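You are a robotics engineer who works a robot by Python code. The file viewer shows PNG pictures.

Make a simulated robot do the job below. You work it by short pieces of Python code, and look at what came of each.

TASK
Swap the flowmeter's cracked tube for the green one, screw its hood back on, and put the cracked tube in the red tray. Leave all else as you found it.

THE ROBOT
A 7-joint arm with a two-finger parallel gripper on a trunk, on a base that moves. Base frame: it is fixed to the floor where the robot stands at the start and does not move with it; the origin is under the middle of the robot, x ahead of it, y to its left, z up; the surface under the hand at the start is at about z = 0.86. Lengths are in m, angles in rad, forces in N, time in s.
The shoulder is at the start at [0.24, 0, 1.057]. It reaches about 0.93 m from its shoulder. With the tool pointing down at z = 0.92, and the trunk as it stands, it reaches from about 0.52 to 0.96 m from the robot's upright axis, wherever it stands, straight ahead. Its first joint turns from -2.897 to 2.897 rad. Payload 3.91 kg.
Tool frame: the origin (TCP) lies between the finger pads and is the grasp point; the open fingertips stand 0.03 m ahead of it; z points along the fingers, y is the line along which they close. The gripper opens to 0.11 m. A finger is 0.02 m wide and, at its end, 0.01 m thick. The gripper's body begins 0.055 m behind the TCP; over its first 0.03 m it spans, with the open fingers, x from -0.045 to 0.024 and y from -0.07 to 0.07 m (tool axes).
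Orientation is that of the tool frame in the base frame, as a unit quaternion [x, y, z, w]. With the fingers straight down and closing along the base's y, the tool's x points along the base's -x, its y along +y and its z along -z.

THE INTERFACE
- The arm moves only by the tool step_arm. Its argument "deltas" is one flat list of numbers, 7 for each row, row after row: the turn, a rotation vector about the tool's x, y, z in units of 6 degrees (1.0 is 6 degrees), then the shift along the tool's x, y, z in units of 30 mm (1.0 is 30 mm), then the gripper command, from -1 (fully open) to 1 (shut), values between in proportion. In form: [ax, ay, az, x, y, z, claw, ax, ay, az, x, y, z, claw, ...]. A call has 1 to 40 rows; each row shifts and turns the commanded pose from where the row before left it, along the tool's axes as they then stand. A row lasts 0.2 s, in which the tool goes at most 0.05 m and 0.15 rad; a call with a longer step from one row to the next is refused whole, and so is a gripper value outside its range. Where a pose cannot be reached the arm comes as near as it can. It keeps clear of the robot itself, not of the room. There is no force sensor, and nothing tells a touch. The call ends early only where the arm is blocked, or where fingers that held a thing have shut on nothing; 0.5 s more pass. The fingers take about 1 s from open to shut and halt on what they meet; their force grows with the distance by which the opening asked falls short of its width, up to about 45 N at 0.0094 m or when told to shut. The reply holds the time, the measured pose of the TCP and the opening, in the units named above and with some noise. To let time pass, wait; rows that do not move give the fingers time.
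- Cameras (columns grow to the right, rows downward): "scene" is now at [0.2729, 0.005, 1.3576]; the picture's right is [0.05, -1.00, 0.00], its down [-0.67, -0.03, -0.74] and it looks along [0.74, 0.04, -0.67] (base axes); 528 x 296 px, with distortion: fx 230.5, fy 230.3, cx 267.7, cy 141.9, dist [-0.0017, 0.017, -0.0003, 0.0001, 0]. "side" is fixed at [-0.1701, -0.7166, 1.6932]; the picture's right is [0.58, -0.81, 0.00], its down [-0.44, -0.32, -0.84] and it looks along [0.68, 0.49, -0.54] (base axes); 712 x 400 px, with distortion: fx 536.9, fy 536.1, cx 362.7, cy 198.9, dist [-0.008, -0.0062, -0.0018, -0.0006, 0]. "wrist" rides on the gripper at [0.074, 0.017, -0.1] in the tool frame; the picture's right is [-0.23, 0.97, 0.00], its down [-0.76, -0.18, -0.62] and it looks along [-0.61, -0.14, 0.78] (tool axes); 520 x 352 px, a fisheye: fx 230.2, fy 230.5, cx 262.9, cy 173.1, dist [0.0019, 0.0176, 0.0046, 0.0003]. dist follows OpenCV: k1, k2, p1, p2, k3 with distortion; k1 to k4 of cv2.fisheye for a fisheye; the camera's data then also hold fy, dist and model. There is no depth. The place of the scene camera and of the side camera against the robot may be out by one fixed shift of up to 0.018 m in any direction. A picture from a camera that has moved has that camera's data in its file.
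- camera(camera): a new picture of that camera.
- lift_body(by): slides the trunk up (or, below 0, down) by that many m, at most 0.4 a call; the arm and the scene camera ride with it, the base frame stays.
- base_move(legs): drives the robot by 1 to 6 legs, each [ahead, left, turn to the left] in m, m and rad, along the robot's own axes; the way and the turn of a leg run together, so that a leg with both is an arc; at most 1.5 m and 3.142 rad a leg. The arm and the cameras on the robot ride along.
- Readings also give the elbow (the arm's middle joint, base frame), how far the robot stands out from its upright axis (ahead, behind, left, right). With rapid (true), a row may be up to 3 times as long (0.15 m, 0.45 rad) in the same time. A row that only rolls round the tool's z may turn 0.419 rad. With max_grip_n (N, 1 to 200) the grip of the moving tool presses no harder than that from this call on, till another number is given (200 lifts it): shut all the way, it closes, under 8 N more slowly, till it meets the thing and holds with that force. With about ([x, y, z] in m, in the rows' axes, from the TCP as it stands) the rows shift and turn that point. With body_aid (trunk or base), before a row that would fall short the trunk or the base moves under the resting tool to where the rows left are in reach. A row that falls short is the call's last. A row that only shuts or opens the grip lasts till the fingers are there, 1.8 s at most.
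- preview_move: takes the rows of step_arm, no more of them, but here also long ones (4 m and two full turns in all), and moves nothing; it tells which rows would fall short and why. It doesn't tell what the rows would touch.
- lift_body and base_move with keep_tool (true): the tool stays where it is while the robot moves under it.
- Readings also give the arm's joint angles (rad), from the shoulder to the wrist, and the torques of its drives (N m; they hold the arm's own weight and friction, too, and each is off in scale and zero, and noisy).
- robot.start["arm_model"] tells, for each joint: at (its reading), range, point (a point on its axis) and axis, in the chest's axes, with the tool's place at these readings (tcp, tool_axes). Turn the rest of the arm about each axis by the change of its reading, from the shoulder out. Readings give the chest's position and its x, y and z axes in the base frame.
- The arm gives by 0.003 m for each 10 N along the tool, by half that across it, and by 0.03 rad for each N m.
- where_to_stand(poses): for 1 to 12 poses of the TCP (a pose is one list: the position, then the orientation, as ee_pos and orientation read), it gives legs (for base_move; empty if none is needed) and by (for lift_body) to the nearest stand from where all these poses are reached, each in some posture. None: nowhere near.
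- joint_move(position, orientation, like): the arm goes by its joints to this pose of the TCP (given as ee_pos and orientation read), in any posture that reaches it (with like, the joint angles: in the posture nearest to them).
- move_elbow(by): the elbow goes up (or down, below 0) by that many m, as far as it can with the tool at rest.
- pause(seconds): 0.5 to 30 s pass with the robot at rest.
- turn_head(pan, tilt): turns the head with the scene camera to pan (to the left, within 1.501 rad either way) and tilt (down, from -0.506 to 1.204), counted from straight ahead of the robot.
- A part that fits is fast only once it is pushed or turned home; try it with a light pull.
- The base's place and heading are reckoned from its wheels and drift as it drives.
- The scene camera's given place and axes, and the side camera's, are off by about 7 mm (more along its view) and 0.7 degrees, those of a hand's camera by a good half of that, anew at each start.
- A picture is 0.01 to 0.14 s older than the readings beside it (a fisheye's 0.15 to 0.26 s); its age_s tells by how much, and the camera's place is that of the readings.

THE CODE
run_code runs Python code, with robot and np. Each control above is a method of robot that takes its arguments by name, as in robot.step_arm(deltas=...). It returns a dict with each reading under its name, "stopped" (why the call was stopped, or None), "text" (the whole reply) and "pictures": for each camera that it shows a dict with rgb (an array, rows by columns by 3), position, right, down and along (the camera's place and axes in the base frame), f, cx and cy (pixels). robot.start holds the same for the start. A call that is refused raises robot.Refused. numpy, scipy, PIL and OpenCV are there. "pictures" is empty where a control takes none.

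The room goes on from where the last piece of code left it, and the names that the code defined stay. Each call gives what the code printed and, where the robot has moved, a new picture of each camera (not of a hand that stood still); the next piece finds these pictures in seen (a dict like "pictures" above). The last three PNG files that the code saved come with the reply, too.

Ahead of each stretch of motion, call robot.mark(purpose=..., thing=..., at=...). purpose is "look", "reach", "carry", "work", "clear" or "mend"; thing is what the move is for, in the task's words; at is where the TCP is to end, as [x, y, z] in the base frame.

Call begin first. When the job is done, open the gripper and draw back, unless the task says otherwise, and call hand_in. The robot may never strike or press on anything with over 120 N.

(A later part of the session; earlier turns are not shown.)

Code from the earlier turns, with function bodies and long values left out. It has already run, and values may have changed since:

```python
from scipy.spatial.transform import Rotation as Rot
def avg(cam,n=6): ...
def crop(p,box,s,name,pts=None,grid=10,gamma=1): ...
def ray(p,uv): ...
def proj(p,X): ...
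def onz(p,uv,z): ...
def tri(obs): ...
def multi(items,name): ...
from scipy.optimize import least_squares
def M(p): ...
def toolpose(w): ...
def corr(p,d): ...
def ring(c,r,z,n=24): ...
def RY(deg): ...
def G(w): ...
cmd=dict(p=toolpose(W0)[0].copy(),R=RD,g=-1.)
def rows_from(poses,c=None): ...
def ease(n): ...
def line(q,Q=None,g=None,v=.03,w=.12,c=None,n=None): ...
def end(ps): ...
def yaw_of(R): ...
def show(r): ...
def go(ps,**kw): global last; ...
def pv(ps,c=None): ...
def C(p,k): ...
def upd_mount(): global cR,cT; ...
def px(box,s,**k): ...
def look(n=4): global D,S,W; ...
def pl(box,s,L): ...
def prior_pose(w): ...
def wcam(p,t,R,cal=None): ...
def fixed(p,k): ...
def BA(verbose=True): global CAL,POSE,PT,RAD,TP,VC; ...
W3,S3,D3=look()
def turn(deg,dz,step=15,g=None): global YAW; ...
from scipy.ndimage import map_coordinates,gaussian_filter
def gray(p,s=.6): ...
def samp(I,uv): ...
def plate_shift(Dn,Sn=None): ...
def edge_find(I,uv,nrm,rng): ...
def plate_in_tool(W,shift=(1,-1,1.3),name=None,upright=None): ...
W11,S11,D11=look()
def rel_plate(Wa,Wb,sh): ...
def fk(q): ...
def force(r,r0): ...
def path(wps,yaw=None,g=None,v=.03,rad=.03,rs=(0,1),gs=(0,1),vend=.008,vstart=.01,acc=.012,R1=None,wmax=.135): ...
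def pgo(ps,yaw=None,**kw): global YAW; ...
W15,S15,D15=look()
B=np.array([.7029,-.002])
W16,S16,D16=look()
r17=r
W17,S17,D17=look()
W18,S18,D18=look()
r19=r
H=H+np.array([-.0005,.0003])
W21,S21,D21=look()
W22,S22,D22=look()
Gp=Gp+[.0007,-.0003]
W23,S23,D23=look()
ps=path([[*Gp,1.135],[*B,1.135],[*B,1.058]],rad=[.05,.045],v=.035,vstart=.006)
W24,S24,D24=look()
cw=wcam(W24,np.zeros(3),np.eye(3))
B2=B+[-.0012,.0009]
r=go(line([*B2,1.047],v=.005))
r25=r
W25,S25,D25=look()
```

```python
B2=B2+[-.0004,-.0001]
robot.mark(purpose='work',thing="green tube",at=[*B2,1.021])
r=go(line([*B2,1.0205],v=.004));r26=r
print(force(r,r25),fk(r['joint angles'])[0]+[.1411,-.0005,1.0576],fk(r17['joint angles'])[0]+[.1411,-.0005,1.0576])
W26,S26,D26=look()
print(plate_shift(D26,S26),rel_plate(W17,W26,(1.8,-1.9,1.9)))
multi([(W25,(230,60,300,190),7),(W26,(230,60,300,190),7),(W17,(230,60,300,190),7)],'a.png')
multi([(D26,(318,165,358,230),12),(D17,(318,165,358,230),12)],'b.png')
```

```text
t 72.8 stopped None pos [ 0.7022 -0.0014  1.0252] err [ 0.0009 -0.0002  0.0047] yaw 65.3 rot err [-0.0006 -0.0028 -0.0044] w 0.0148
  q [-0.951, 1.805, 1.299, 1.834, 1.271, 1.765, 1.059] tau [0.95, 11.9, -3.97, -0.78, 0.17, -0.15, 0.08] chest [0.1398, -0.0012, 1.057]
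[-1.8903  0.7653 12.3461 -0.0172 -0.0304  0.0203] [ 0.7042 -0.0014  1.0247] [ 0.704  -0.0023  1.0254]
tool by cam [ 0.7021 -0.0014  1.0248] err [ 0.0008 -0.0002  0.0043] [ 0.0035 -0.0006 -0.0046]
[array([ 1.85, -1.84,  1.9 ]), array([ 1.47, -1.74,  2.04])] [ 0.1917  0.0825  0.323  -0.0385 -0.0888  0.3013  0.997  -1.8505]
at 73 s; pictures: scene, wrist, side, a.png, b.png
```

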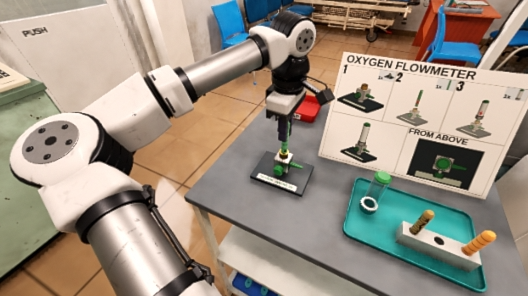

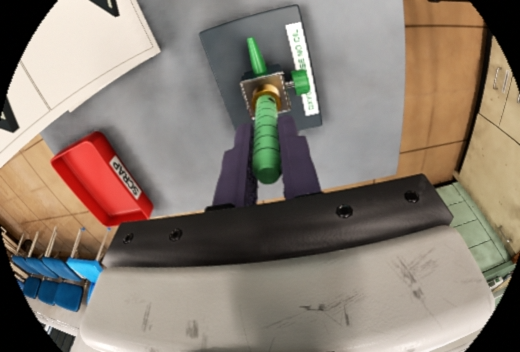

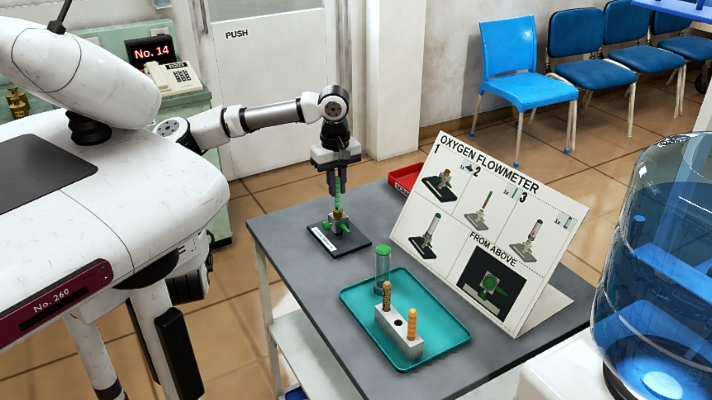

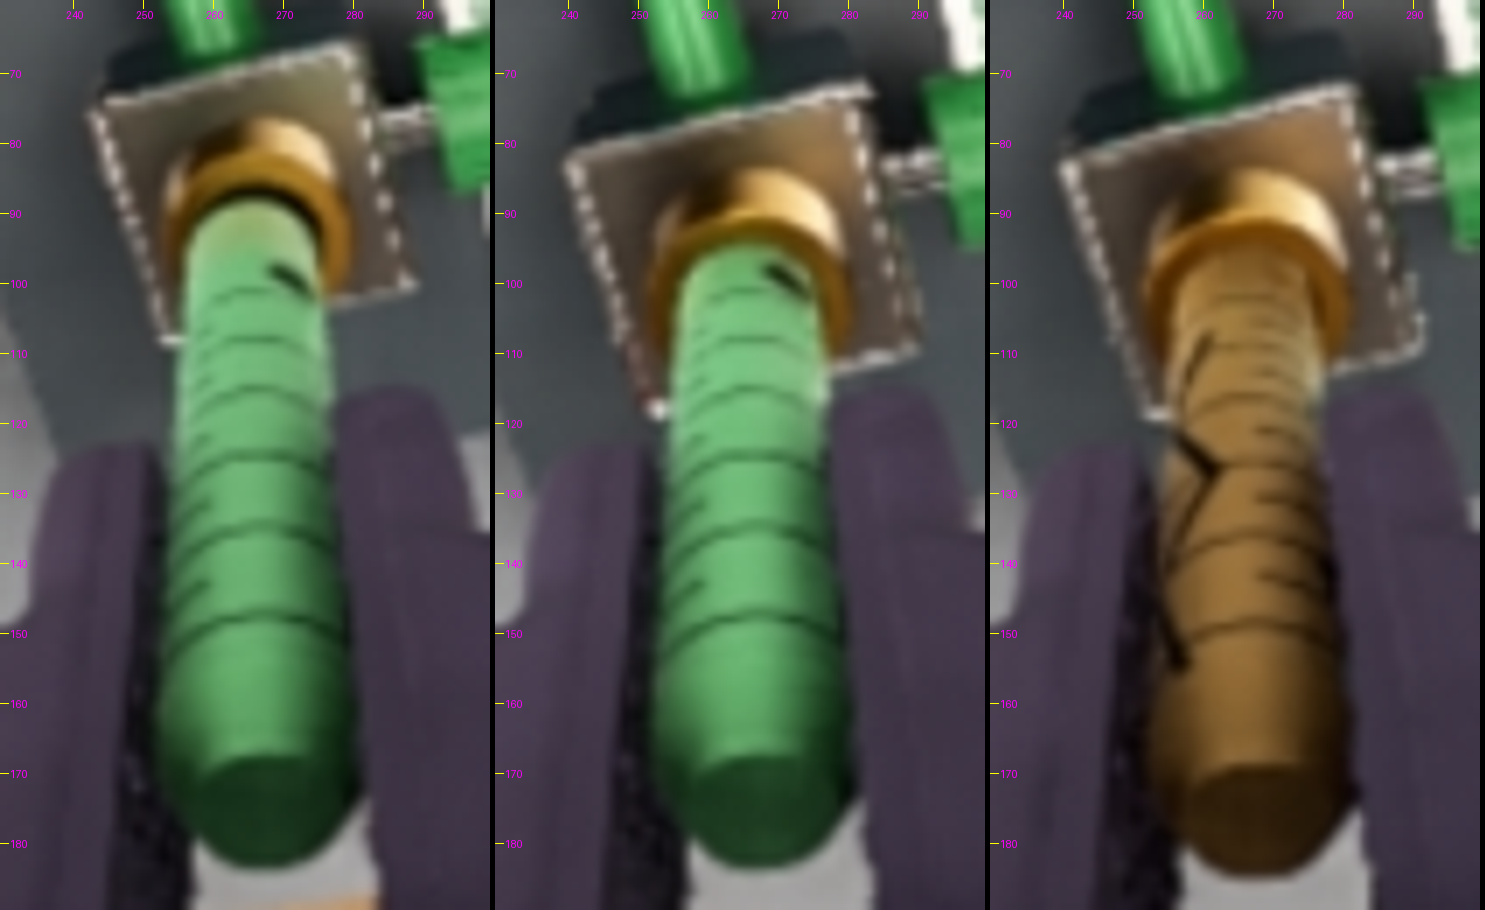

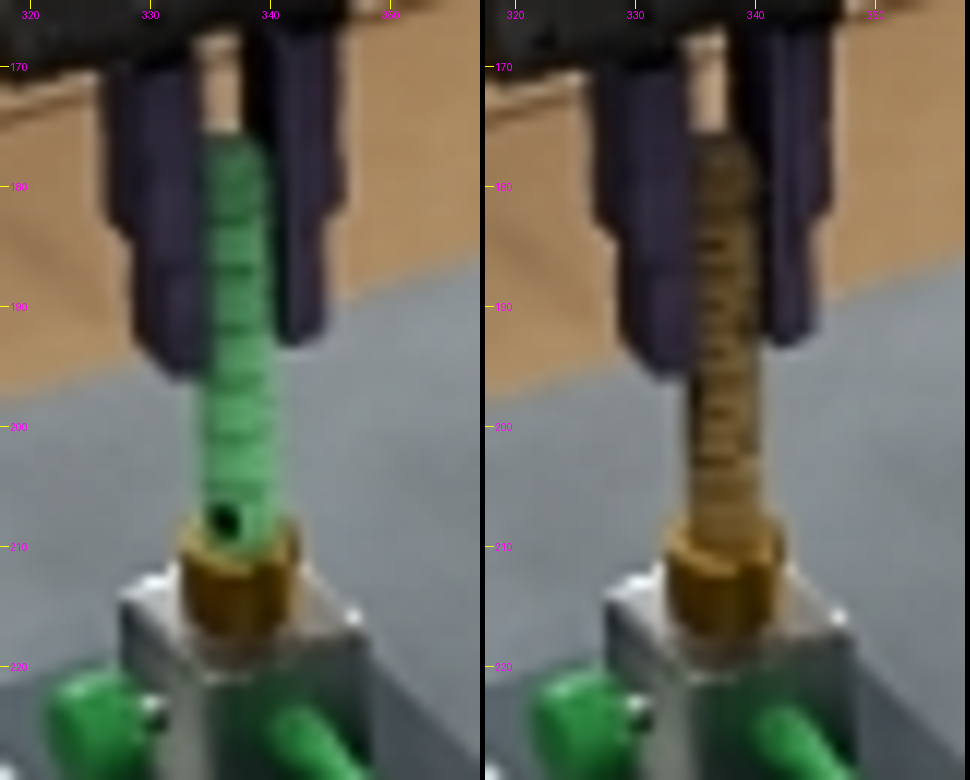

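```python
r=go(line([*B2,1.0268],n=3));r27=r
print(force(r,r25),force(r,r17),fk(r['joint angles'])[0]-fk(r26['joint angles'])[0])
W27,S27,D27=look(6)
print(plate_shift(D27,S27),rel_plate(W26,W27,(1.8,-1.9,1.9)))
def flow(Pa,Pb,box):
    x0,y0,x1,y1=box;gx_,gy_=np.meshgrid(np.arange(x0,x1),np.arange(y0,y1));uv=np.c_[gx_.ravel(),gy_.ravel()].astype(float)
    a=samp(gray(Pa,.7),uv);I=gray(Pb,.7)
    return least_squares(lambda x:map_coordinates(I,[uv[:,1]+x[1],uv[:,0]+x[0]],order=3)*x[2]+x[3]-a,[.05,.05,1,0]).x[:2]
print('tube top',flow(W26,W27,(258,140,277,180)),'body',flow(W26,W27,(240,68,285,90)),'side tube',flow(D26,D27,(334,180,341,210)))
print('ref 8.6mm body',flow(W17,W18,(240,68,285,90)))
```

```text
t 73.9 stopped None pos [ 0.7025 -0.0029  1.0263] err [ 0.0012 -0.0017 -0.0005] yaw 65.2 rot err [ 0.0072 -0.0001 -0.0044] w 0.0148
  q [-0.949, 1.812, 1.297, 1.831, 1.265, 1.77, 1.058] tau [1.5, 15.81, -8.38, -1.56, -0.22, -0.21, 0.04] chest [0.1399, -0.0017, 1.0572]
[-0.5569  2.1578 -0.4647 -0.0406 -0.0463 -0.0202] [-0.5113  2.041  -0.1591 -0.0228 -0.0211 -0.01  ] [-0.0007 -0.0004  0.0029]
tool by cam [ 0.7027 -0.001   1.0276] err [0.0014 0.0002 0.0008] [ 0.0081  0.0023 -0.0054]
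[array([ 1.85, -1.83,  1.9 ]), array([ 1.6 , -1.87,  2.06])] [-0.1068 -0.1513  1.1618 -0.0672 -0.2746  0.0781  0.994   5.1192]
tube top [-0.0339  0.0155] body [-0.1479 -0.208 ] side tube [ 0.0222 -0.6443]
ref 8.6mm body [-0.3876 -2.5822]
at 74 s; pictures: scene, wrist, side
```

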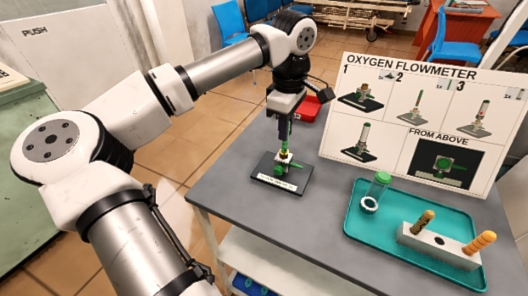

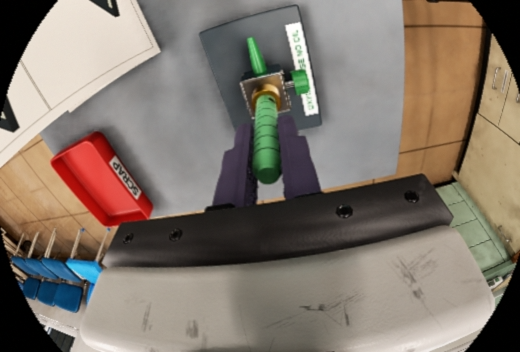

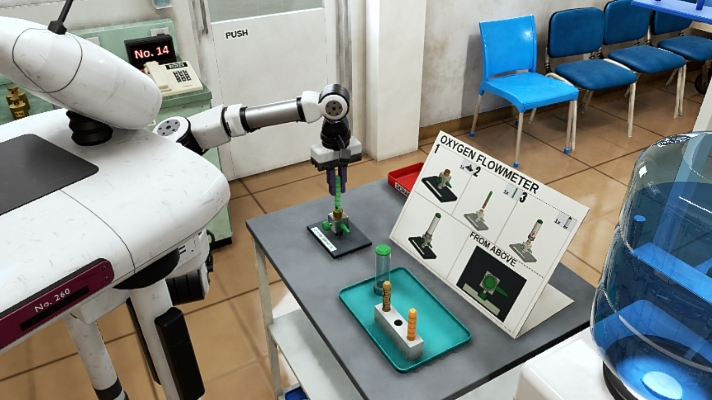

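```python
r=go(line([*B2,1.0283],n=1));r28=r
print(force(r,r25),force(r,r27),fk(r['joint angles'])[0]-fk(r27['joint angles'])[0])
W28,S28,D28=look(6)
print(plate_shift(D28,S28),rel_plate(W26,W28,(1.8,-1.9,1.9)))
print('tube top',flow(W26,W28,(258,140,277,180)),'body',flow(W26,W28,(240,68,285,90)),'side tube',flow(D26,D28,(334,180,341,210)))
```

```text
t 74.4 stopped None pos [ 0.7037 -0.0007  1.0271] err [ 0.0024  0.0005 -0.0012] yaw 65.2 rot err [ 0.0055 -0.0012 -0.0044] w 0.0148
  q [-0.949, 1.812, 1.293, 1.831, 1.264, 1.77, 1.059] tau [0.43, 14.82, -8.73, -1.54, -0.18, -0.17, 0.06] chest [0.1399, -0.0018, 1.0572]
[-0.3098  0.7368  0.1103  0.1689  0.0015 -0.0002] [ 0.2438 -1.4212  0.5763  0.2096  0.0479  0.02  ] [-0.0001 -0.0006  0.0015]
tool by cam [ 0.7026 -0.0026  1.0282] err [ 0.0013 -0.0014 -0.0001] [ 0.0041  0.001  -0.0051]
[array([ 1.85, -1.83,  1.9 ]), array([ 1.52, -1.8 ,  1.99])] [ 0.1205 -0.2447  2.8111 -0.0392 -0.0187  0.0298  1.0155  3.1074]
tube top [0.0356 0.0023] body [-0.384  -0.5961] side tube [ 0.0245 -0.9639]
at 74 s; pictures: scene, wrist, side
```

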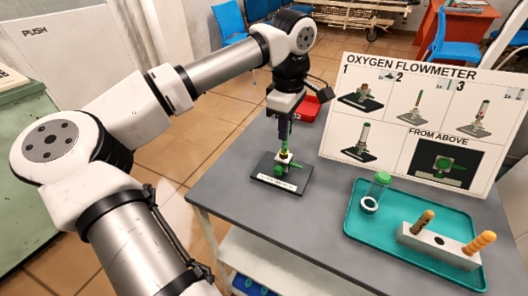

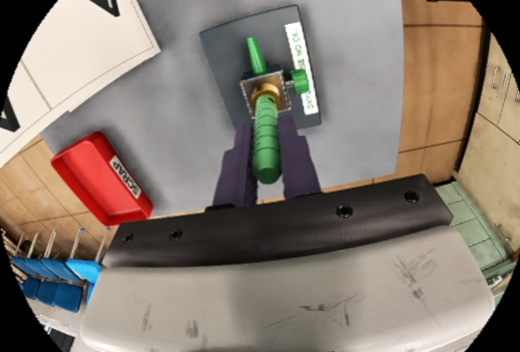

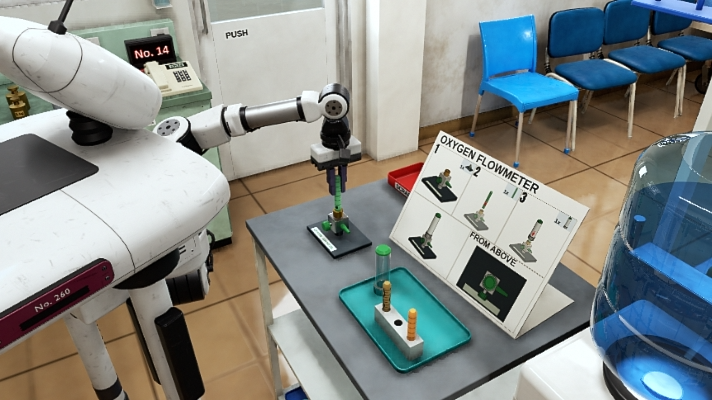

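```python
robot.mark(purpose='work',thing="green tube",at=[*B2,1.024])
ps=line([*B2,1.049],v=.008);ps+=line([*B2,1.0165],v=.005,c=end(ps));ps+=[ps[-1]]
r=go(ps,max_grip_n=35);r29=r
print(force(r,r25),fk(r['joint angles'])[0]-fk(r26['joint angles'])[0])
W29,S29,D29=look(6)
print(plate_shift(D29,S29),rel_plate(W26,W29,(1.8,-1.9,1.9)))
print('tube top',flow(W26,W29,(258,140,277,180)),'body',flow(W26,W29,(240,68,285,90)),'side tube',flow(D26,D29,(334,180,341,210)))
```

```text
t 77.2 stopped None pos [ 0.7024 -0.0003  1.0246] err [0.0011 0.0009 0.0081] yaw 65.2 rot err [ 0.0022 -0.0034 -0.0054] w 0.0148
  q [-0.951, 1.803, 1.3, 1.833, 1.272, 1.763, 1.059] tau [0.53, 9.99, -0.95, 0.47, 0.1, -0.13, 0.03] chest [0.138, -0.0005, 1.0568]
[-1.0131  0.6524 20.3785  0.0106  0.0487 -0.0296] [ 0.0006  0.     -0.0008]
tool by cam [ 0.7028 -0.0019  1.0249] err [ 0.0015 -0.0007  0.0084] [ 0.0019 -0.0013 -0.0062]
[array([ 1.85, -1.83,  1.9 ]), array([ 1.54, -1.62,  2.05])] [-0.0161  0.4121 -0.0902  0.0889 -0.0745 -0.007   1.0132  3.1026]
tube top [ 0.079  -0.0219] body [-0.1325 -0.0888] side tube [ 0.0764 -0.1066]
at 77 s; pictures: scene, wrist, side
```

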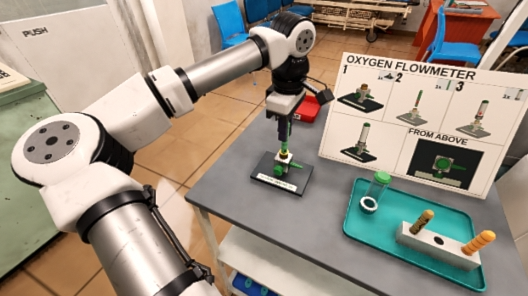

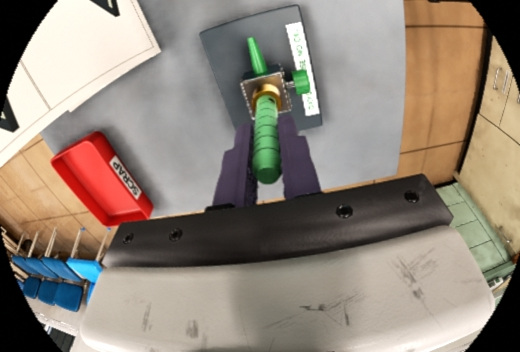

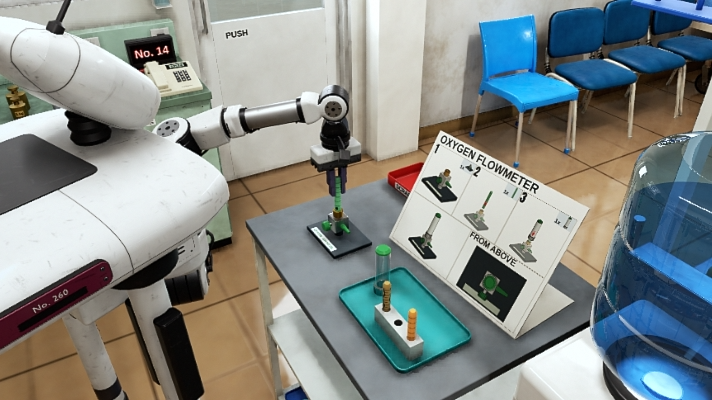

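```python
ps=[(np.r_[B2,z],cmd['R'],1.) for z in(1.0195,1.0225,1.0245,1.0255,1.0261)]
r=go(ps);r30=r
print(force(r,r25),fk(r['joint angles'])[0]-fk(r27['joint angles'])[0])
W30,S30,D30=look(8)
print(plate_shift(D30,S30),rel_plate(W29,W30,(1.8,-1.9,1.9)),rel_plate(W27,W30,(1.8,-1.9,1.9)))
print('tube top',flow(W29,W30,(258,140,277,180)),'body',flow(W29,W30,(240,68,285,90)),'side tube',flow(D29,D30,(334,180,341,210)),flow(D26,D30,(334,180,341,210)))
for n,s in[('27',S27),('28',S28),('29',S29),('30',S30)]:print(n,'dot',flow(S26,s,(282,146,287,152)),'body',flow(S26,s,(270,160,303,176)))
for n,d in[('27',D27),('28',D28),('29',D29),('30',D30)]:print(n,'dot',flow(D26,d,(334,203,340,210)),'top',flow(D26,d,(334,172,338,180)))
```

```text
t 78.4 stopped None pos [ 0.7033 -0.0002  1.0257] err [ 0.002   0.001  -0.0004] yaw 65.3 rot err [ 0.0006  0.0028 -0.0027] w 0.0148
  q [-0.951, 1.808, 1.297, 1.833, 1.265, 1.766, 1.059] tau [0.77, 15.89, -8.28, -1.66, -0.04, 0.2, 0.06] chest [0.14, -0.0004, 1.056]
[-0.0163  0.3225 -0.6999 -0.0863 -0.0294  0.0005] [-0.0001 -0.0002 -0.0013]
tool by cam [0.7021 0.     1.0273] err [0.0008 0.0012 0.0012] [ 0.0036  0.0021 -0.0052]
[array([ 1.85, -1.84,  1.89]), array([ 1.64, -1.78,  2.03])] [-0.0712 -0.3331  0.0746 -0.0374 -0.0765  0.1078  0.9885  1.6475] [ 0.0408  0.2153 -1.1826  0.0723  0.0312  0.0629  1.0102 -0.6876]
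tube top [0.016  0.0362] body [-0.1596  0.0022] side tube [-0.1521 -0.1861] [-0.0675 -0.2891]
27 dot [ 0.1735 -0.7706] body [ 0.1146 -0.0623]
28 dot [ 0.2014 -0.8348] body [-0.0158 -0.0082]
29 dot [-0.0548  0.0356] body [-0.072  -0.0523]
30 dot [-0.0188 -0.0322] body [ 0.0461 -0.0982]
27 dot [ 0.0044 -0.6625] top [ 0.207  -0.7466]
28 dot [ 0.0535 -1.0308] top [ 0.1378 -1.1496]
29 dot [ 0.0969 -0.0429] top [ 0.0898 -0.1952]
30 dot [-0.0572 -0.3036] top [ 0.0698 -0.388 ]
at 78 s; pictures: scene, wrist, side
```

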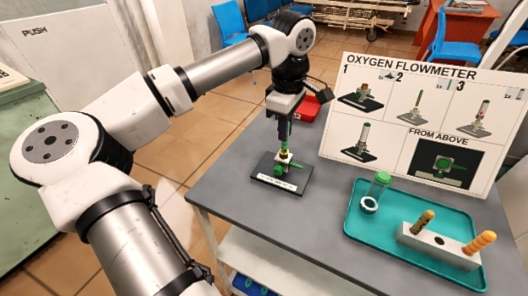

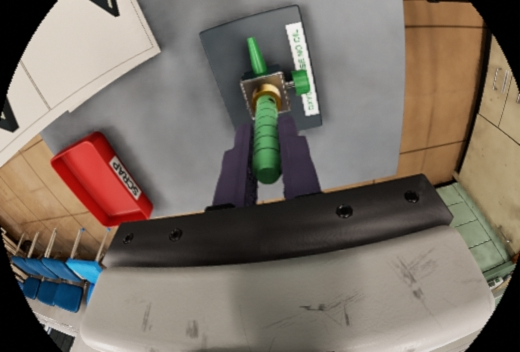

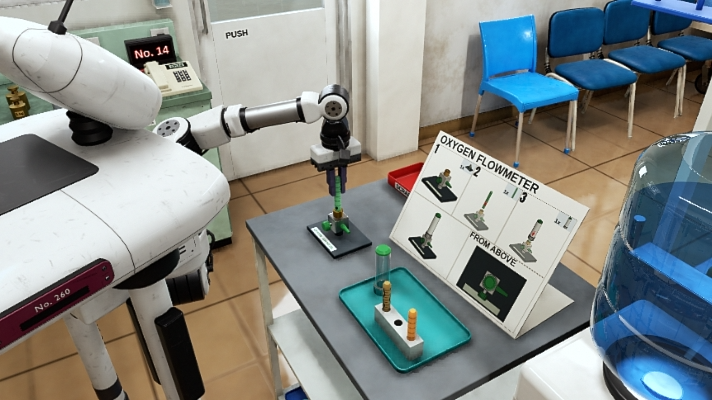

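```python
r=go([(np.r_[B2,1.0269],cmd['R'],1.)]);r31=r
print(force(r,r25),force(r,r30),fk(r['joint angles'])[0]-fk(r30['joint angles'])[0])
W31,S31,D31=look(8)
print(rel_plate(W29,W31,(1.8,-1.9,1.9)),rel_plate(W30,W31,(1.8,-1.9,1.9)))
print('tube top',flow(W30,W31,(258,140,277,180)),'body',flow(W30,W31,(240,68,285,90)),'side tube',flow(D30,D31,(334,180,341,210)),flow(D26,D31,(334,180,341,210)))
```

```text
t 78.8 stopped None pos [ 0.7023 -0.0015  1.0269] err [ 0.001  -0.0003  0.    ] yaw 65.3 rot err [ 0.0017  0.0011 -0.0027] w 0.0148
  q [-0.951, 1.81, 1.295, 1.831, 1.264, 1.768, 1.061] tau [0.38, 15.74, -8.29, -1.83, -0.06, 0.18, 0.07] chest [0.14, -0.0004, 1.0561]
[-0.0854 -0.1336 -0.6611  0.0066 -0.0424  0.0097] [-0.0699 -0.4565  0.0391  0.0928 -0.013   0.0093] [0.0002 0.0004 0.0015]
tool by cam [ 0.7028 -0.0012  1.0275] err [ 0.0015 -0.      0.0006] [ 0.0023  0.0013 -0.0059]
[-0.0929 -0.49    1.9337 -0.0761  0.0687 -0.0278  0.982   2.021 ] [-0.0491 -0.1745  1.3212 -0.5382  0.0442 -0.1031  0.9929  0.1156]
tube top [ 0.0491 -0.0116] body [-0.0565 -0.2254] side tube [ 0.0051 -0.2555] [-0.0639 -0.5487]
at 79 s; pictures: scene, wrist, side
```

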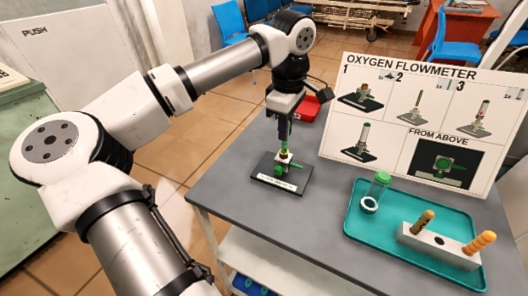

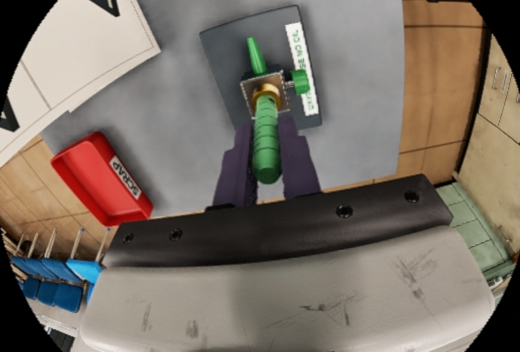

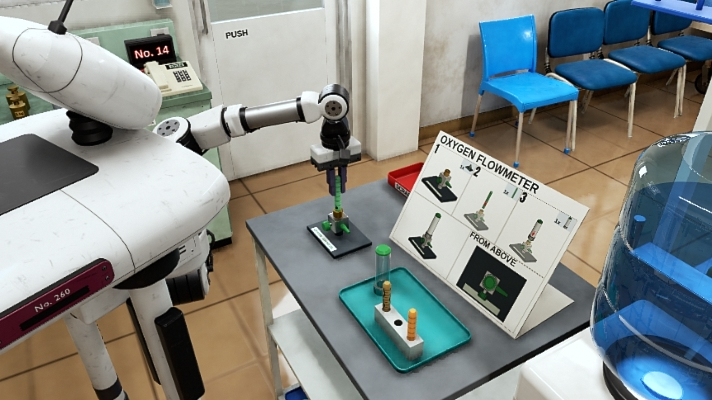

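```python
robot.mark(purpose='work',thing="green tube",at=[*B2,1.024])
ps=line([*B2,1.049],v=.008);ps+=line([*B2,1.0185],v=.005,c=end(ps));ps+=[ps[-1],(np.r_[B2,1.0235],cmd['R'],1.)]
r=go(ps);print(force(r,r25))
W32,S32,D32=look()
print(rel_plate(W29,W32,(1.8,-1.9,1.9)))
robot.mark(purpose='clear',thing="green tube",at=[*B2,1.09])
r=go([(np.r_[B2,1.025],cmd['R'],G(.04))])
W33,S33,D33=look()
multi([(W33,(230,60,300,190),7),(W16,(230,60,300,190),7)],'a.png')
multi([(D33,(318,165,358,230),14),(D16,(318,165,358,230),14)],'b.png')
print(rel_plate(W16,W33,(1.8,-1.9,1.9)))
```

```text
t 81.9 stopped None pos [ 0.7034 -0.0007  1.0252] err [0.0021 0.0005 0.0017] yaw 65.3 rot err [ 0.      0.     -0.0044] w 0.0148
  q [-0.953, 1.806, 1.297, 1.836, 1.269, 1.763, 1.058] tau [0.73, 14.29, -6.55, -1.09, -0.06, 0.11, 0.07] chest [0.1399, -0.0004, 1.0559]
[-0.1183  0.4578  4.5489 -0.0365 -0.015   0.0102]
tool by cam [ 0.7022 -0.0017  1.0257] err [ 0.0009 -0.0005  0.0022] [ 0.0026 -0.0016 -0.0057]
[ 0.0385  0.0631  0.0695 -0.047   0.0176  0.0705  1.0139  0.7451]
t 82.8 stopped None pos [ 0.7035 -0.0006  1.025 ] err [0.0022 0.0006 0.    ] yaw 65.3 rot err [ 0.      0.     -0.0044] w 0.0398
  q [-0.953, 1.806, 1.297, 1.836, 1.269, 1.763, 1.058] tau [0.7, 15.87, -8.36, -1.69, -0.06, 0.19, 0.08] chest [0.14, -0.0004, 1.0561]
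tool by cam [ 0.7024 -0.0016  1.0255] err [ 0.0011 -0.0004  0.0005] [ 0.0024 -0.0012 -0.0054]
[-0.6171  0.1846 -3.3194  0.0735  4.1021 -0.1822  1.0004 -4.893 ]
at 83 s; pictures: scene, wrist, side, a.png, b.png
```

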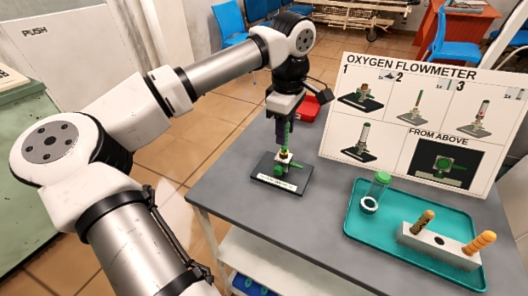

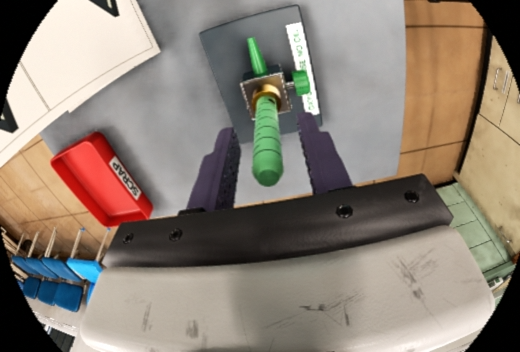

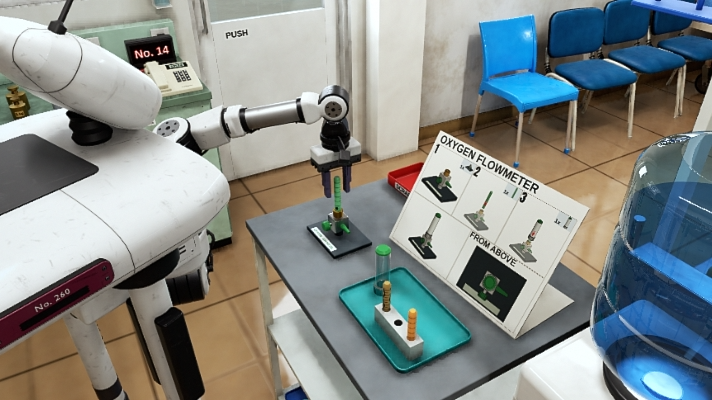

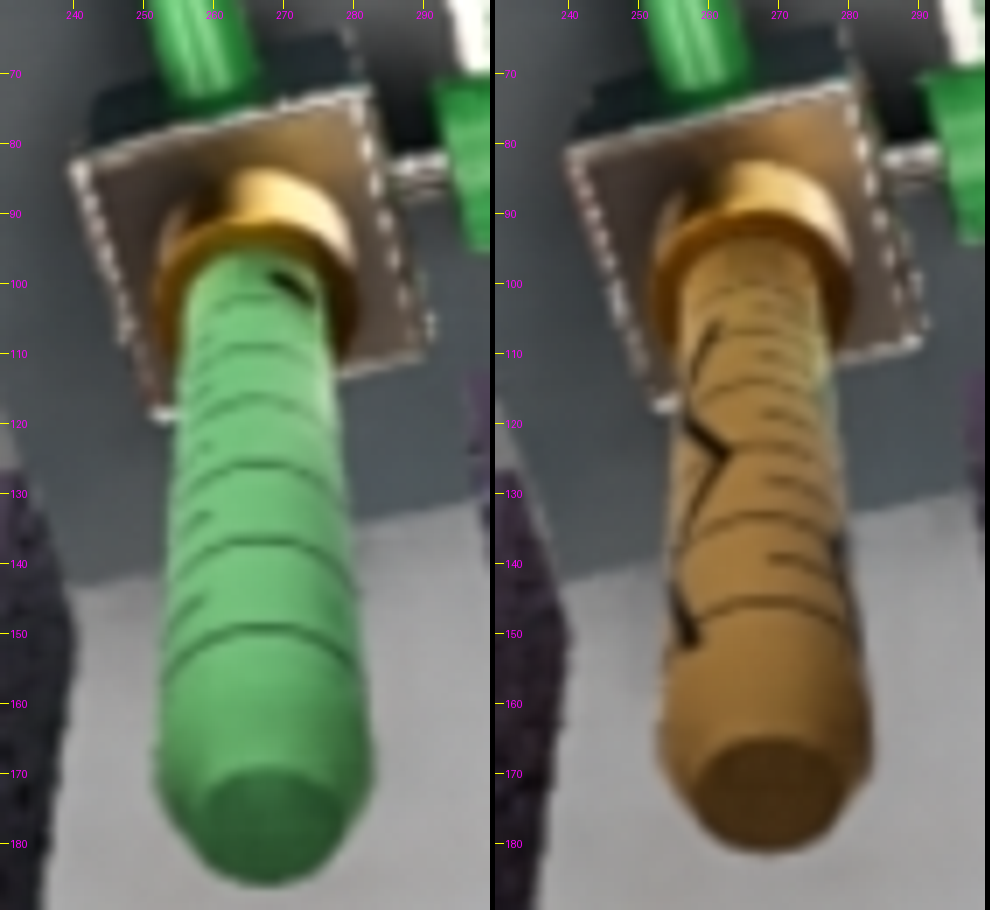

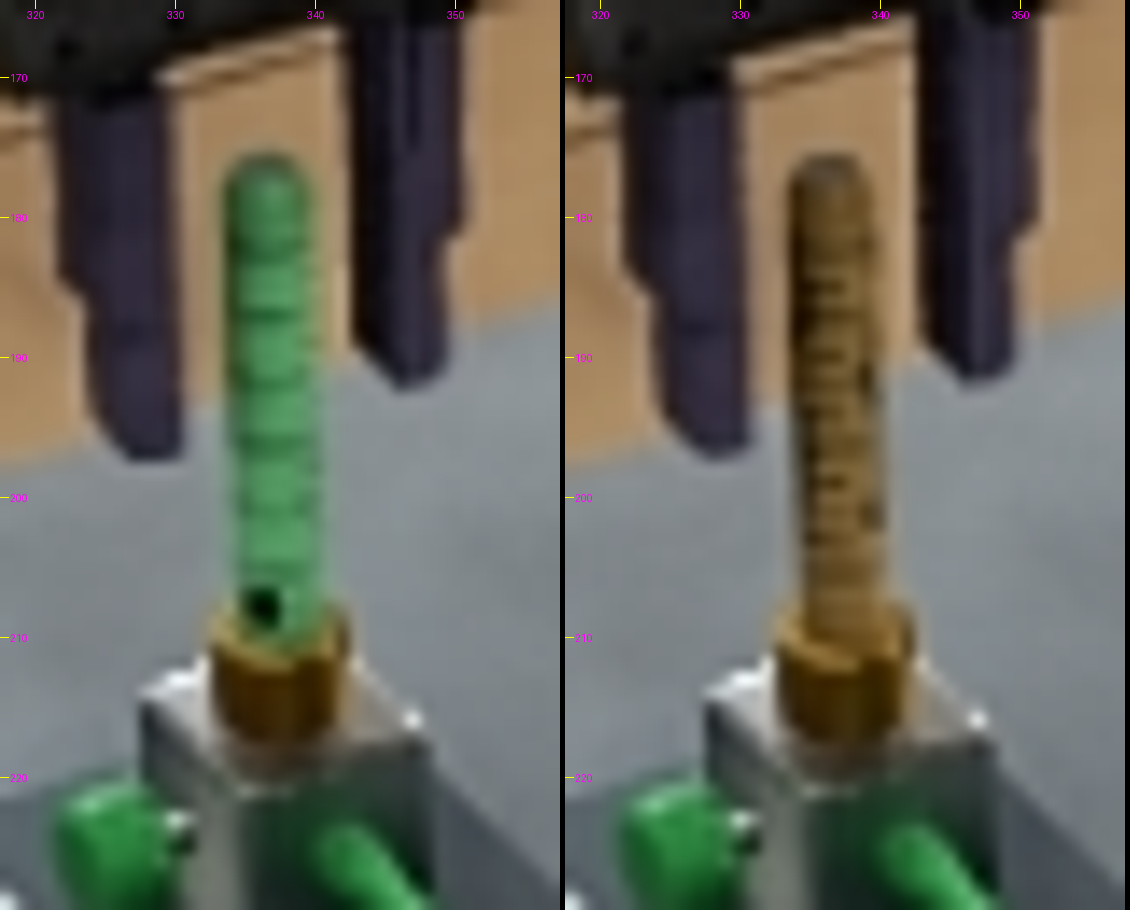

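```python
HG=np.array([.5996,-.2065])
robot.mark(purpose='reach',thing="flowmeter's hood",at=[*HG,.955])
ps=path([[*B2,1.115],[*HG,1.075],[*HG,.955]],yaw=175,rs=(.1,.85),g=G(.058),gs=(.1,.5),rad=[.04,.05],v=.035)
print(len(ps))
r=pgo(ps,175)
W34,S34,D34=look()
cw=wcam(W34,np.zeros(3),np.eye(3))
X=np.r_[ring([0,0],.0119,-.0275),ring([0,0],.019,.078)]
multi([(W34,(220,65,315,215),6,dict(pts=proj(cw,X))),(W15,(220,65,315,215),6,dict(pts=proj(cw,X))),(W3,(220,65,315,215),6,dict(pts=proj(cw,X)))],'a.png')
multi([(D34,(355,225,415,305),10),(S34,(350,160,410,220),12)],'b.png')
```

```text
23
every row is in reach
t 87.7 stopped None pos [ 0.6008 -0.2058  0.9544] err [ 0.0012  0.0007 -0.0006] yaw 174.8 rot err [-0.002   0.0001 -0.0028] w 0.0573
  q [-0.56, 1.888, 1.471, 2.072, 1.244, 1.503, -1.426] tau [0.4, 13.55, -8.08, -1.72, 0.07, 0.08, 0.02] chest [0.1401, -0.0004, 1.0559]
tool by cam [ 0.6001 -0.2074  0.9542] err [ 0.0005 -0.0009 -0.0008] [-0.001   0.0008 -0.0032]
at 88 s; pictures: scene, wrist, side, a.png, b.png
```

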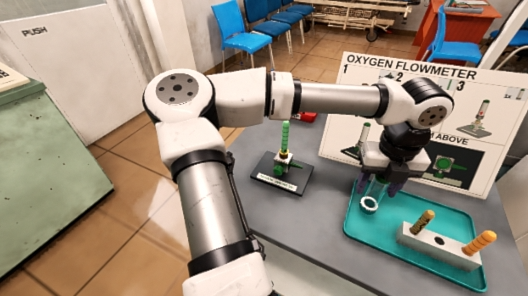

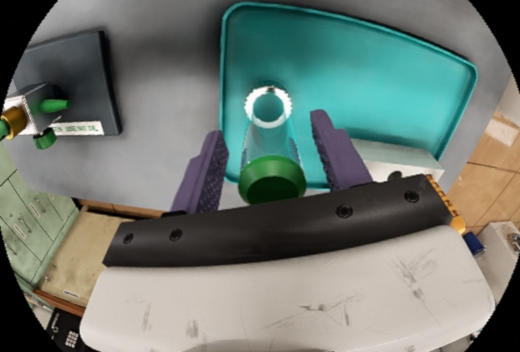

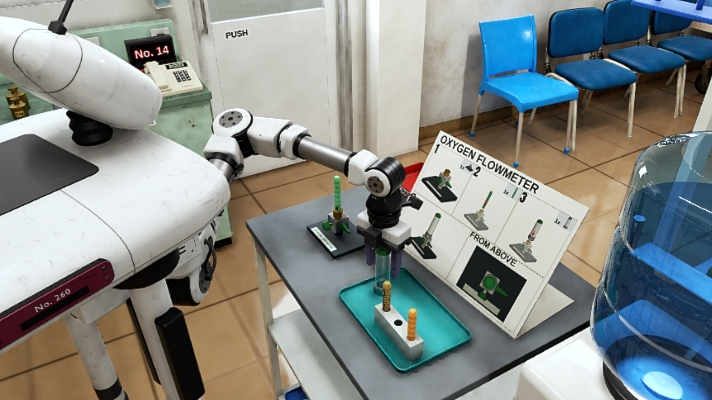

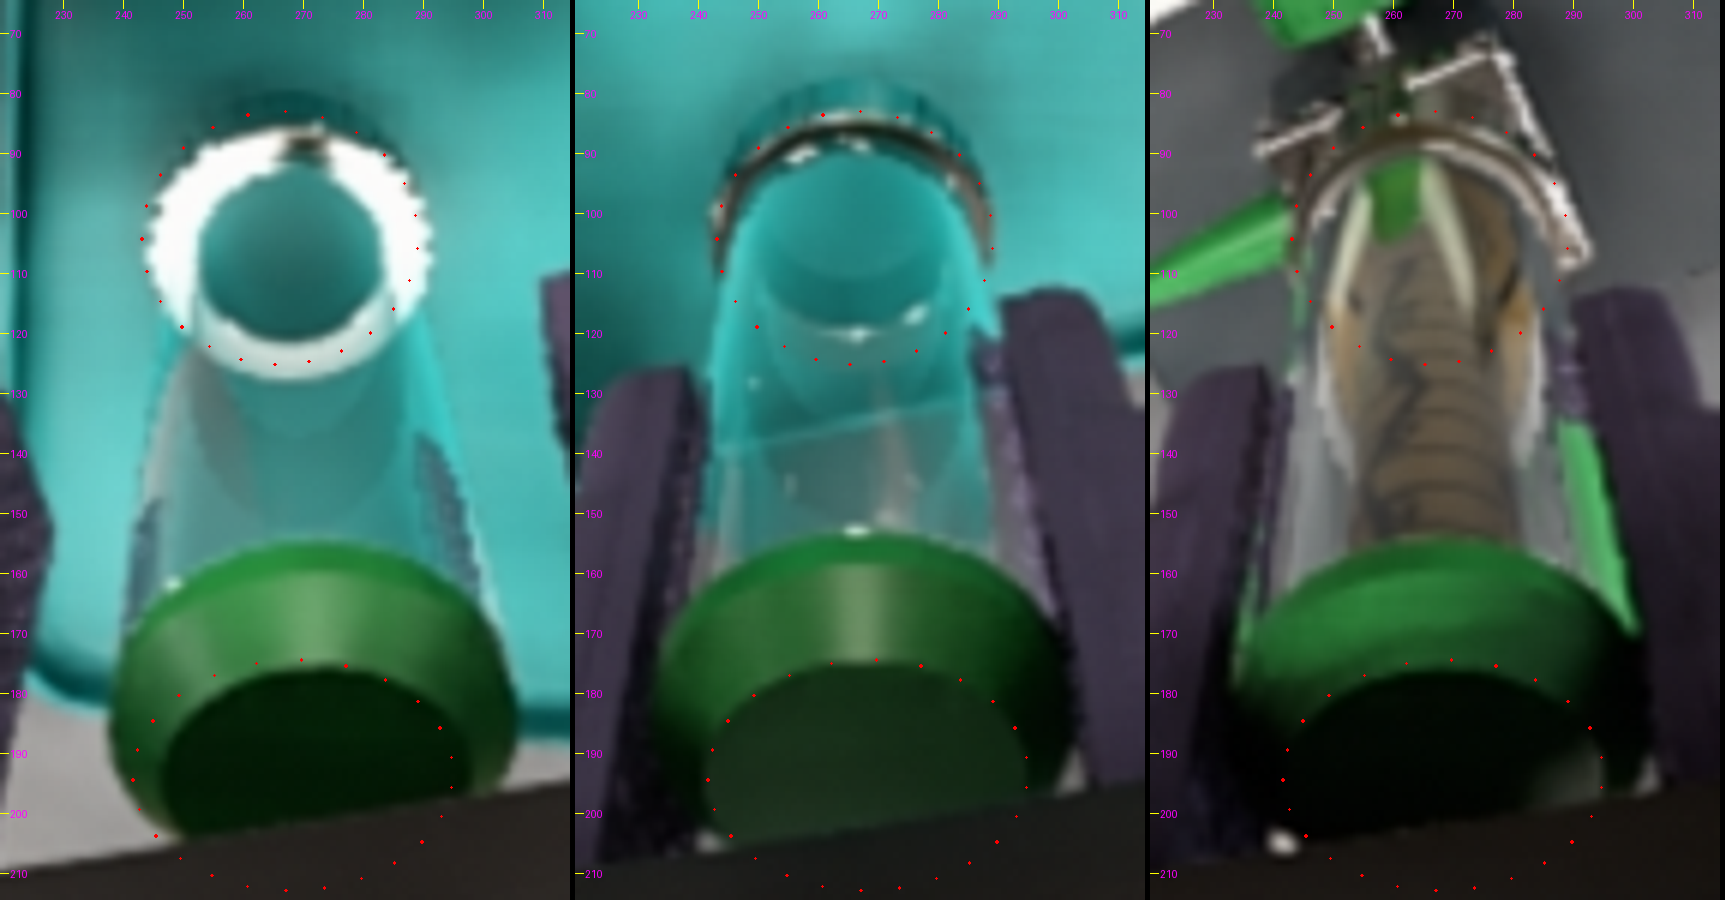

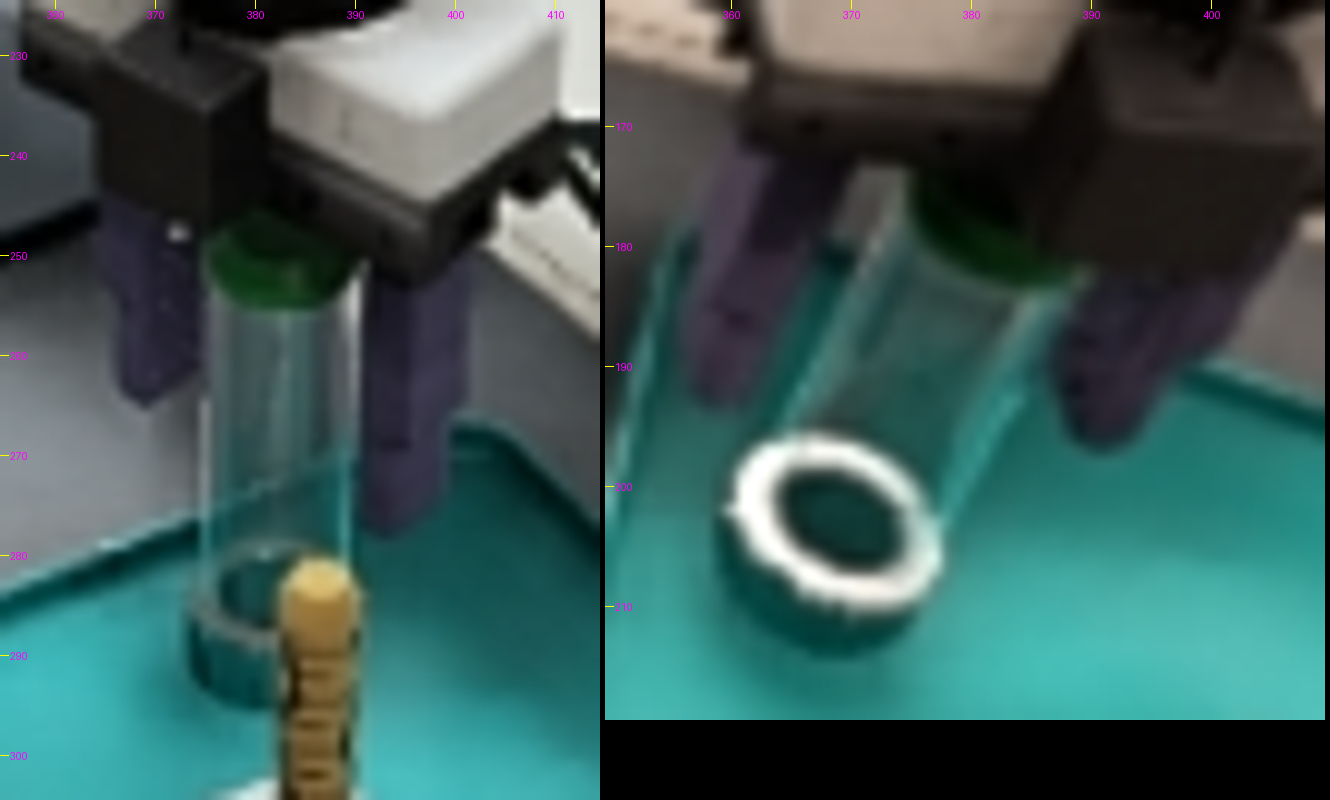

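```python
HG=HG+[-.0002,-.0012]
r=go([(np.r_[HG,.955],cmd['R'],G(.045)),(np.r_[HG,.955],cmd['R'],1.)],max_grip_n=40)
W35,S35,D35=look()
A=np.array([.7027,-.0018])
robot.mark(purpose='carry',thing="flowmeter's hood",at=[*A,1.026])
ps=path([[*HG,1.15],[*A,1.19],[*A,1.146]],yaw=292,rs=(.06,.97),rad=[.12,.035],v=.035)
print(len(ps))
r=pgo(ps,292);r36=r
W36,S36,D36=look()
multi([(W35,(220,45,315,215),6,dict(pts=proj(cw,X))),(W36,(220,45,315,215),6,dict(pts=proj(cw,np.r_[X,ring([0,0],.0122,r['ee_pos'][2]-.944)])))],'a.png')
multi([(D36,(315,130,360,230),10),(S36,(265,75,315,175),10)],'b.png')
```

```text
t 89.0 stopped None pos [ 0.5999 -0.2079  0.955 ] err [ 0.0005 -0.0002  0.    ] yaw 174.8 rot err [-0.002   0.0001 -0.0028] w 0.0328
  q [-0.557, 1.888, 1.471, 2.07, 1.244, 1.503, -1.428] tau [0.69, 14.05, -7.84, -2.02, 0.02, 0.14, 0.04] chest [0.14, -0.0004, 1.0559]
tool by cam [ 0.6003 -0.2062  0.9546] err [ 0.0009  0.0015 -0.0004] [-0.0018 -0.0002 -0.004 ]
22
every row is in reach
t 93.8 stopped None pos [ 0.7043 -0.0005  1.1453] err [ 0.0016  0.0013 -0.0007] yaw -68.4 rot err [-0.0028 -0.0005 -0.0069] w 0.0328
  q [-0.96, 2.122, 1.288, 1.613, 0.993, 1.787, -2.745] tau [0.71, 13.98, -7.35, -3.37, 0.04, 0.13, 0.1] chest [0.14, -0.0004, 1.0561]
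tool by cam [ 0.7048 -0.0017  1.1458] err [ 0.0021  0.0001 -0.0002] [-0.0008 -0.0015 -0.0074]
at 94 s; pictures: scene, wrist, side, a.png, b.png
```

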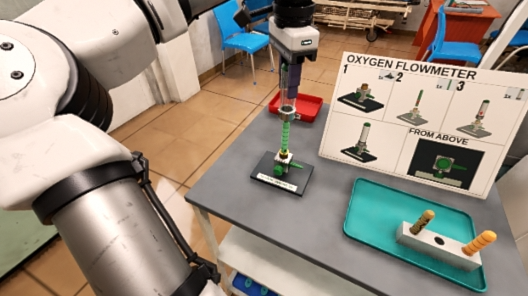

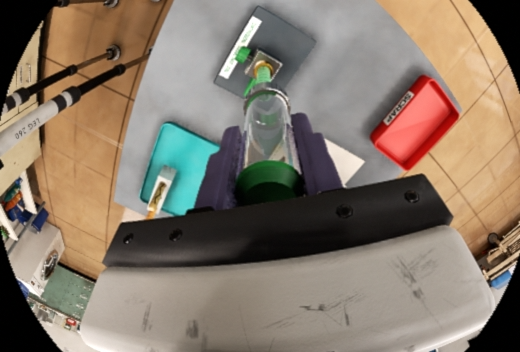

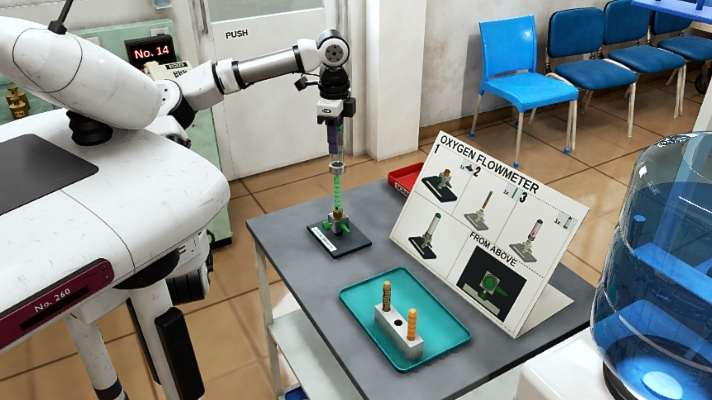

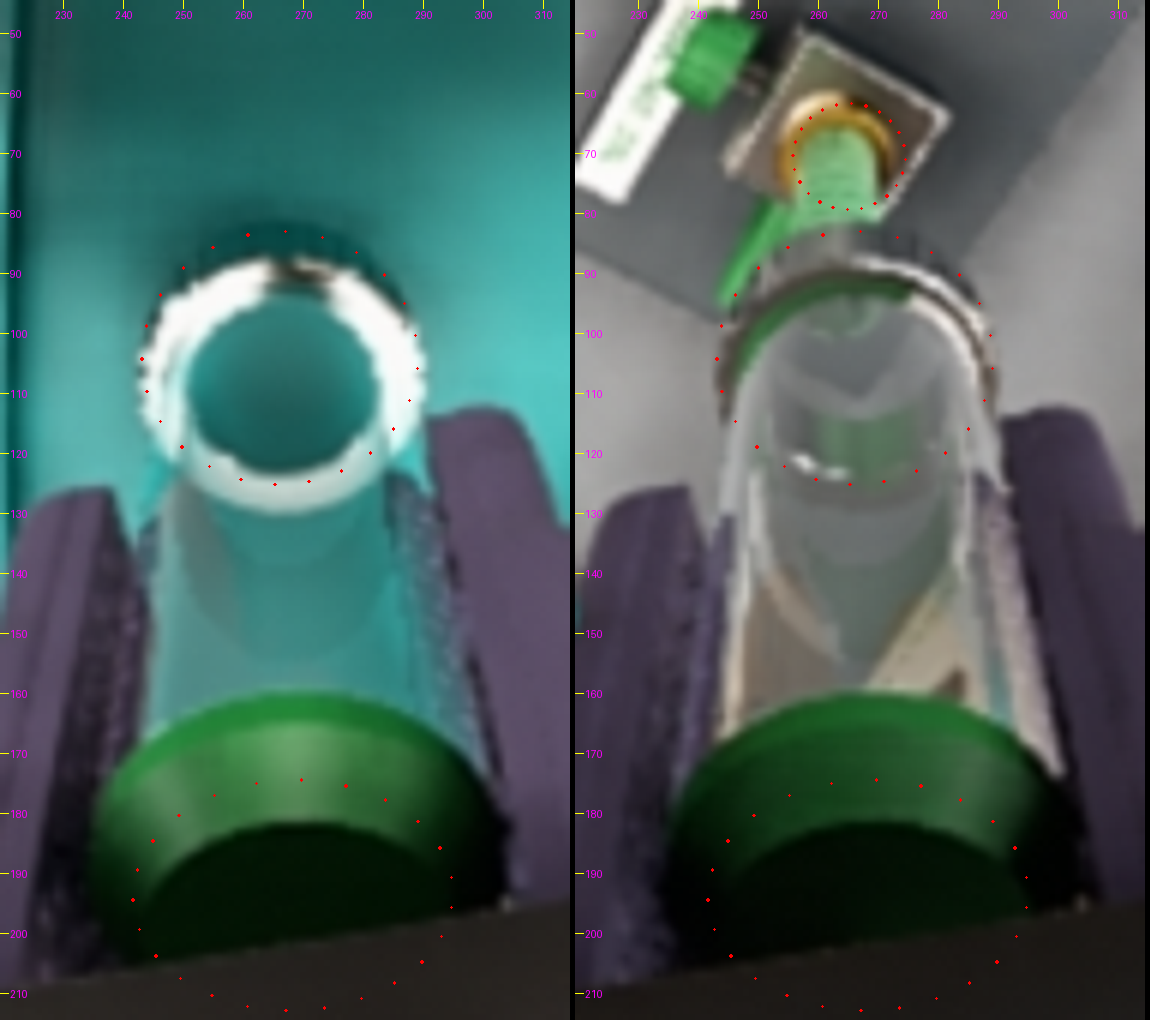

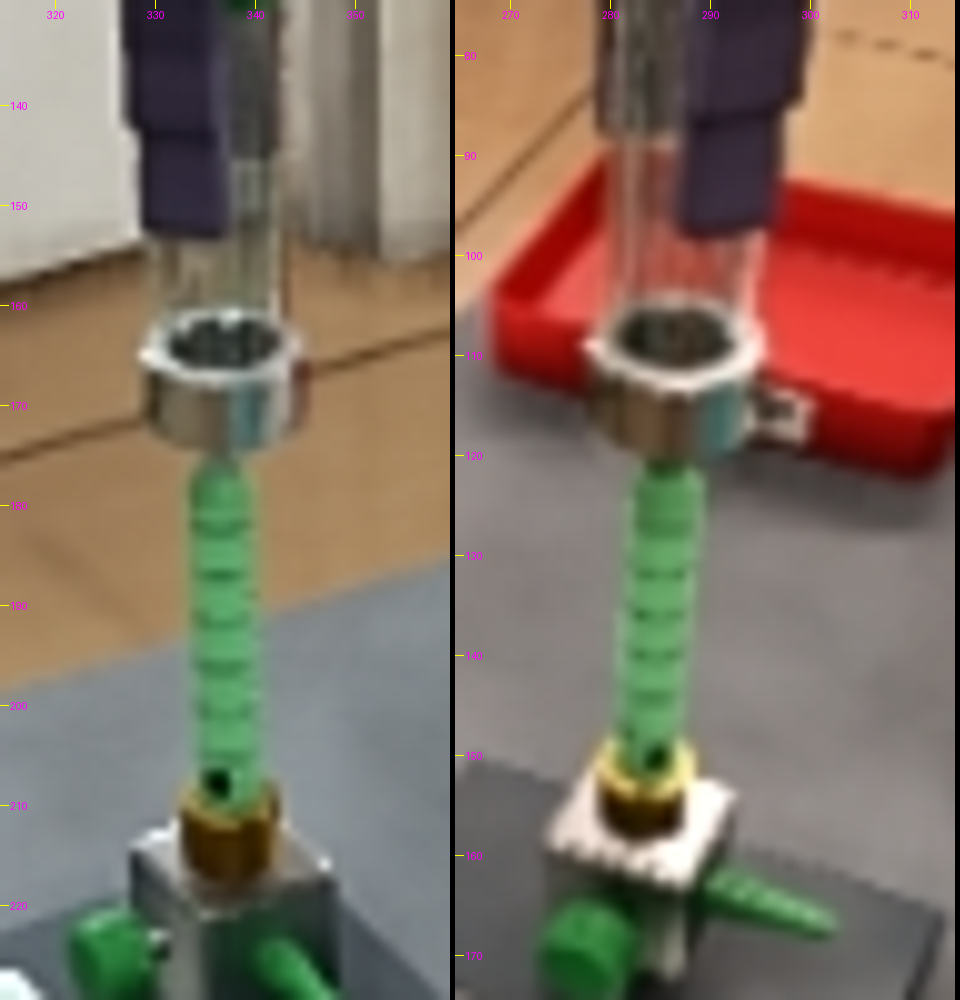

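```python
b=onz(cw,(262.7,71),.2015);nut=onz(cw,(266.4,108.6),.078);top=onz(cw,(269.5,181.3),-.0275)
t,R=toolpose(W36);print(b,nut,top,'boss world',t+R@b,np.array(r36['ee_pos'])+Rot.from_quat(r36['orientation']).apply(b))
d=R@(b-nut);print(d)
A2=A+np.array([-.0019,.0011])
ps=line([*A2,1.138],n=2);ps+=line([*A2,1.046],v=.02,c=end(ps))
r=go(ps);r37=r
W37,S37,D37=look()
multi([(W37,(220,55,315,150),8),(W11,(220,55,315,150),8)],'a.png')
multi([(D37,(318,175,358,230),16),(S37,(265,120,303,170),16)],'b.png')
```

```text
[ 0.0003 -0.0033  0.2015] [-0.0033 -0.0006  0.078 ] [ 0.0079  0.0022 -0.0275] boss world [ 0.7019 -0.0028  0.9443] [ 0.7012 -0.002   0.9438]
[-0.0037  0.0022 -0.1235]
t 96.0 stopped None pos [ 0.7017 -0.0017  1.0456] err [ 0.0009 -0.001  -0.0004] yaw -68.6 rot err [-0.0028 -0.0005 -0.0097] w 0.0328
  q [-0.993, 2.007, 1.393, 1.808, 1.105, 1.625, -2.815] tau [0.64, 14.24, -7.85, -2.72, 0.07, 0.12, 0.04] chest [0.1405, 0.0001, 1.058]
tool by cam [ 0.7007 -0.0013  1.0452] err [-0.0001 -0.0006 -0.0008] [-0.0026 -0.0009 -0.0095]
at 96 s; pictures: scene, wrist, side, a.png, b.png
```

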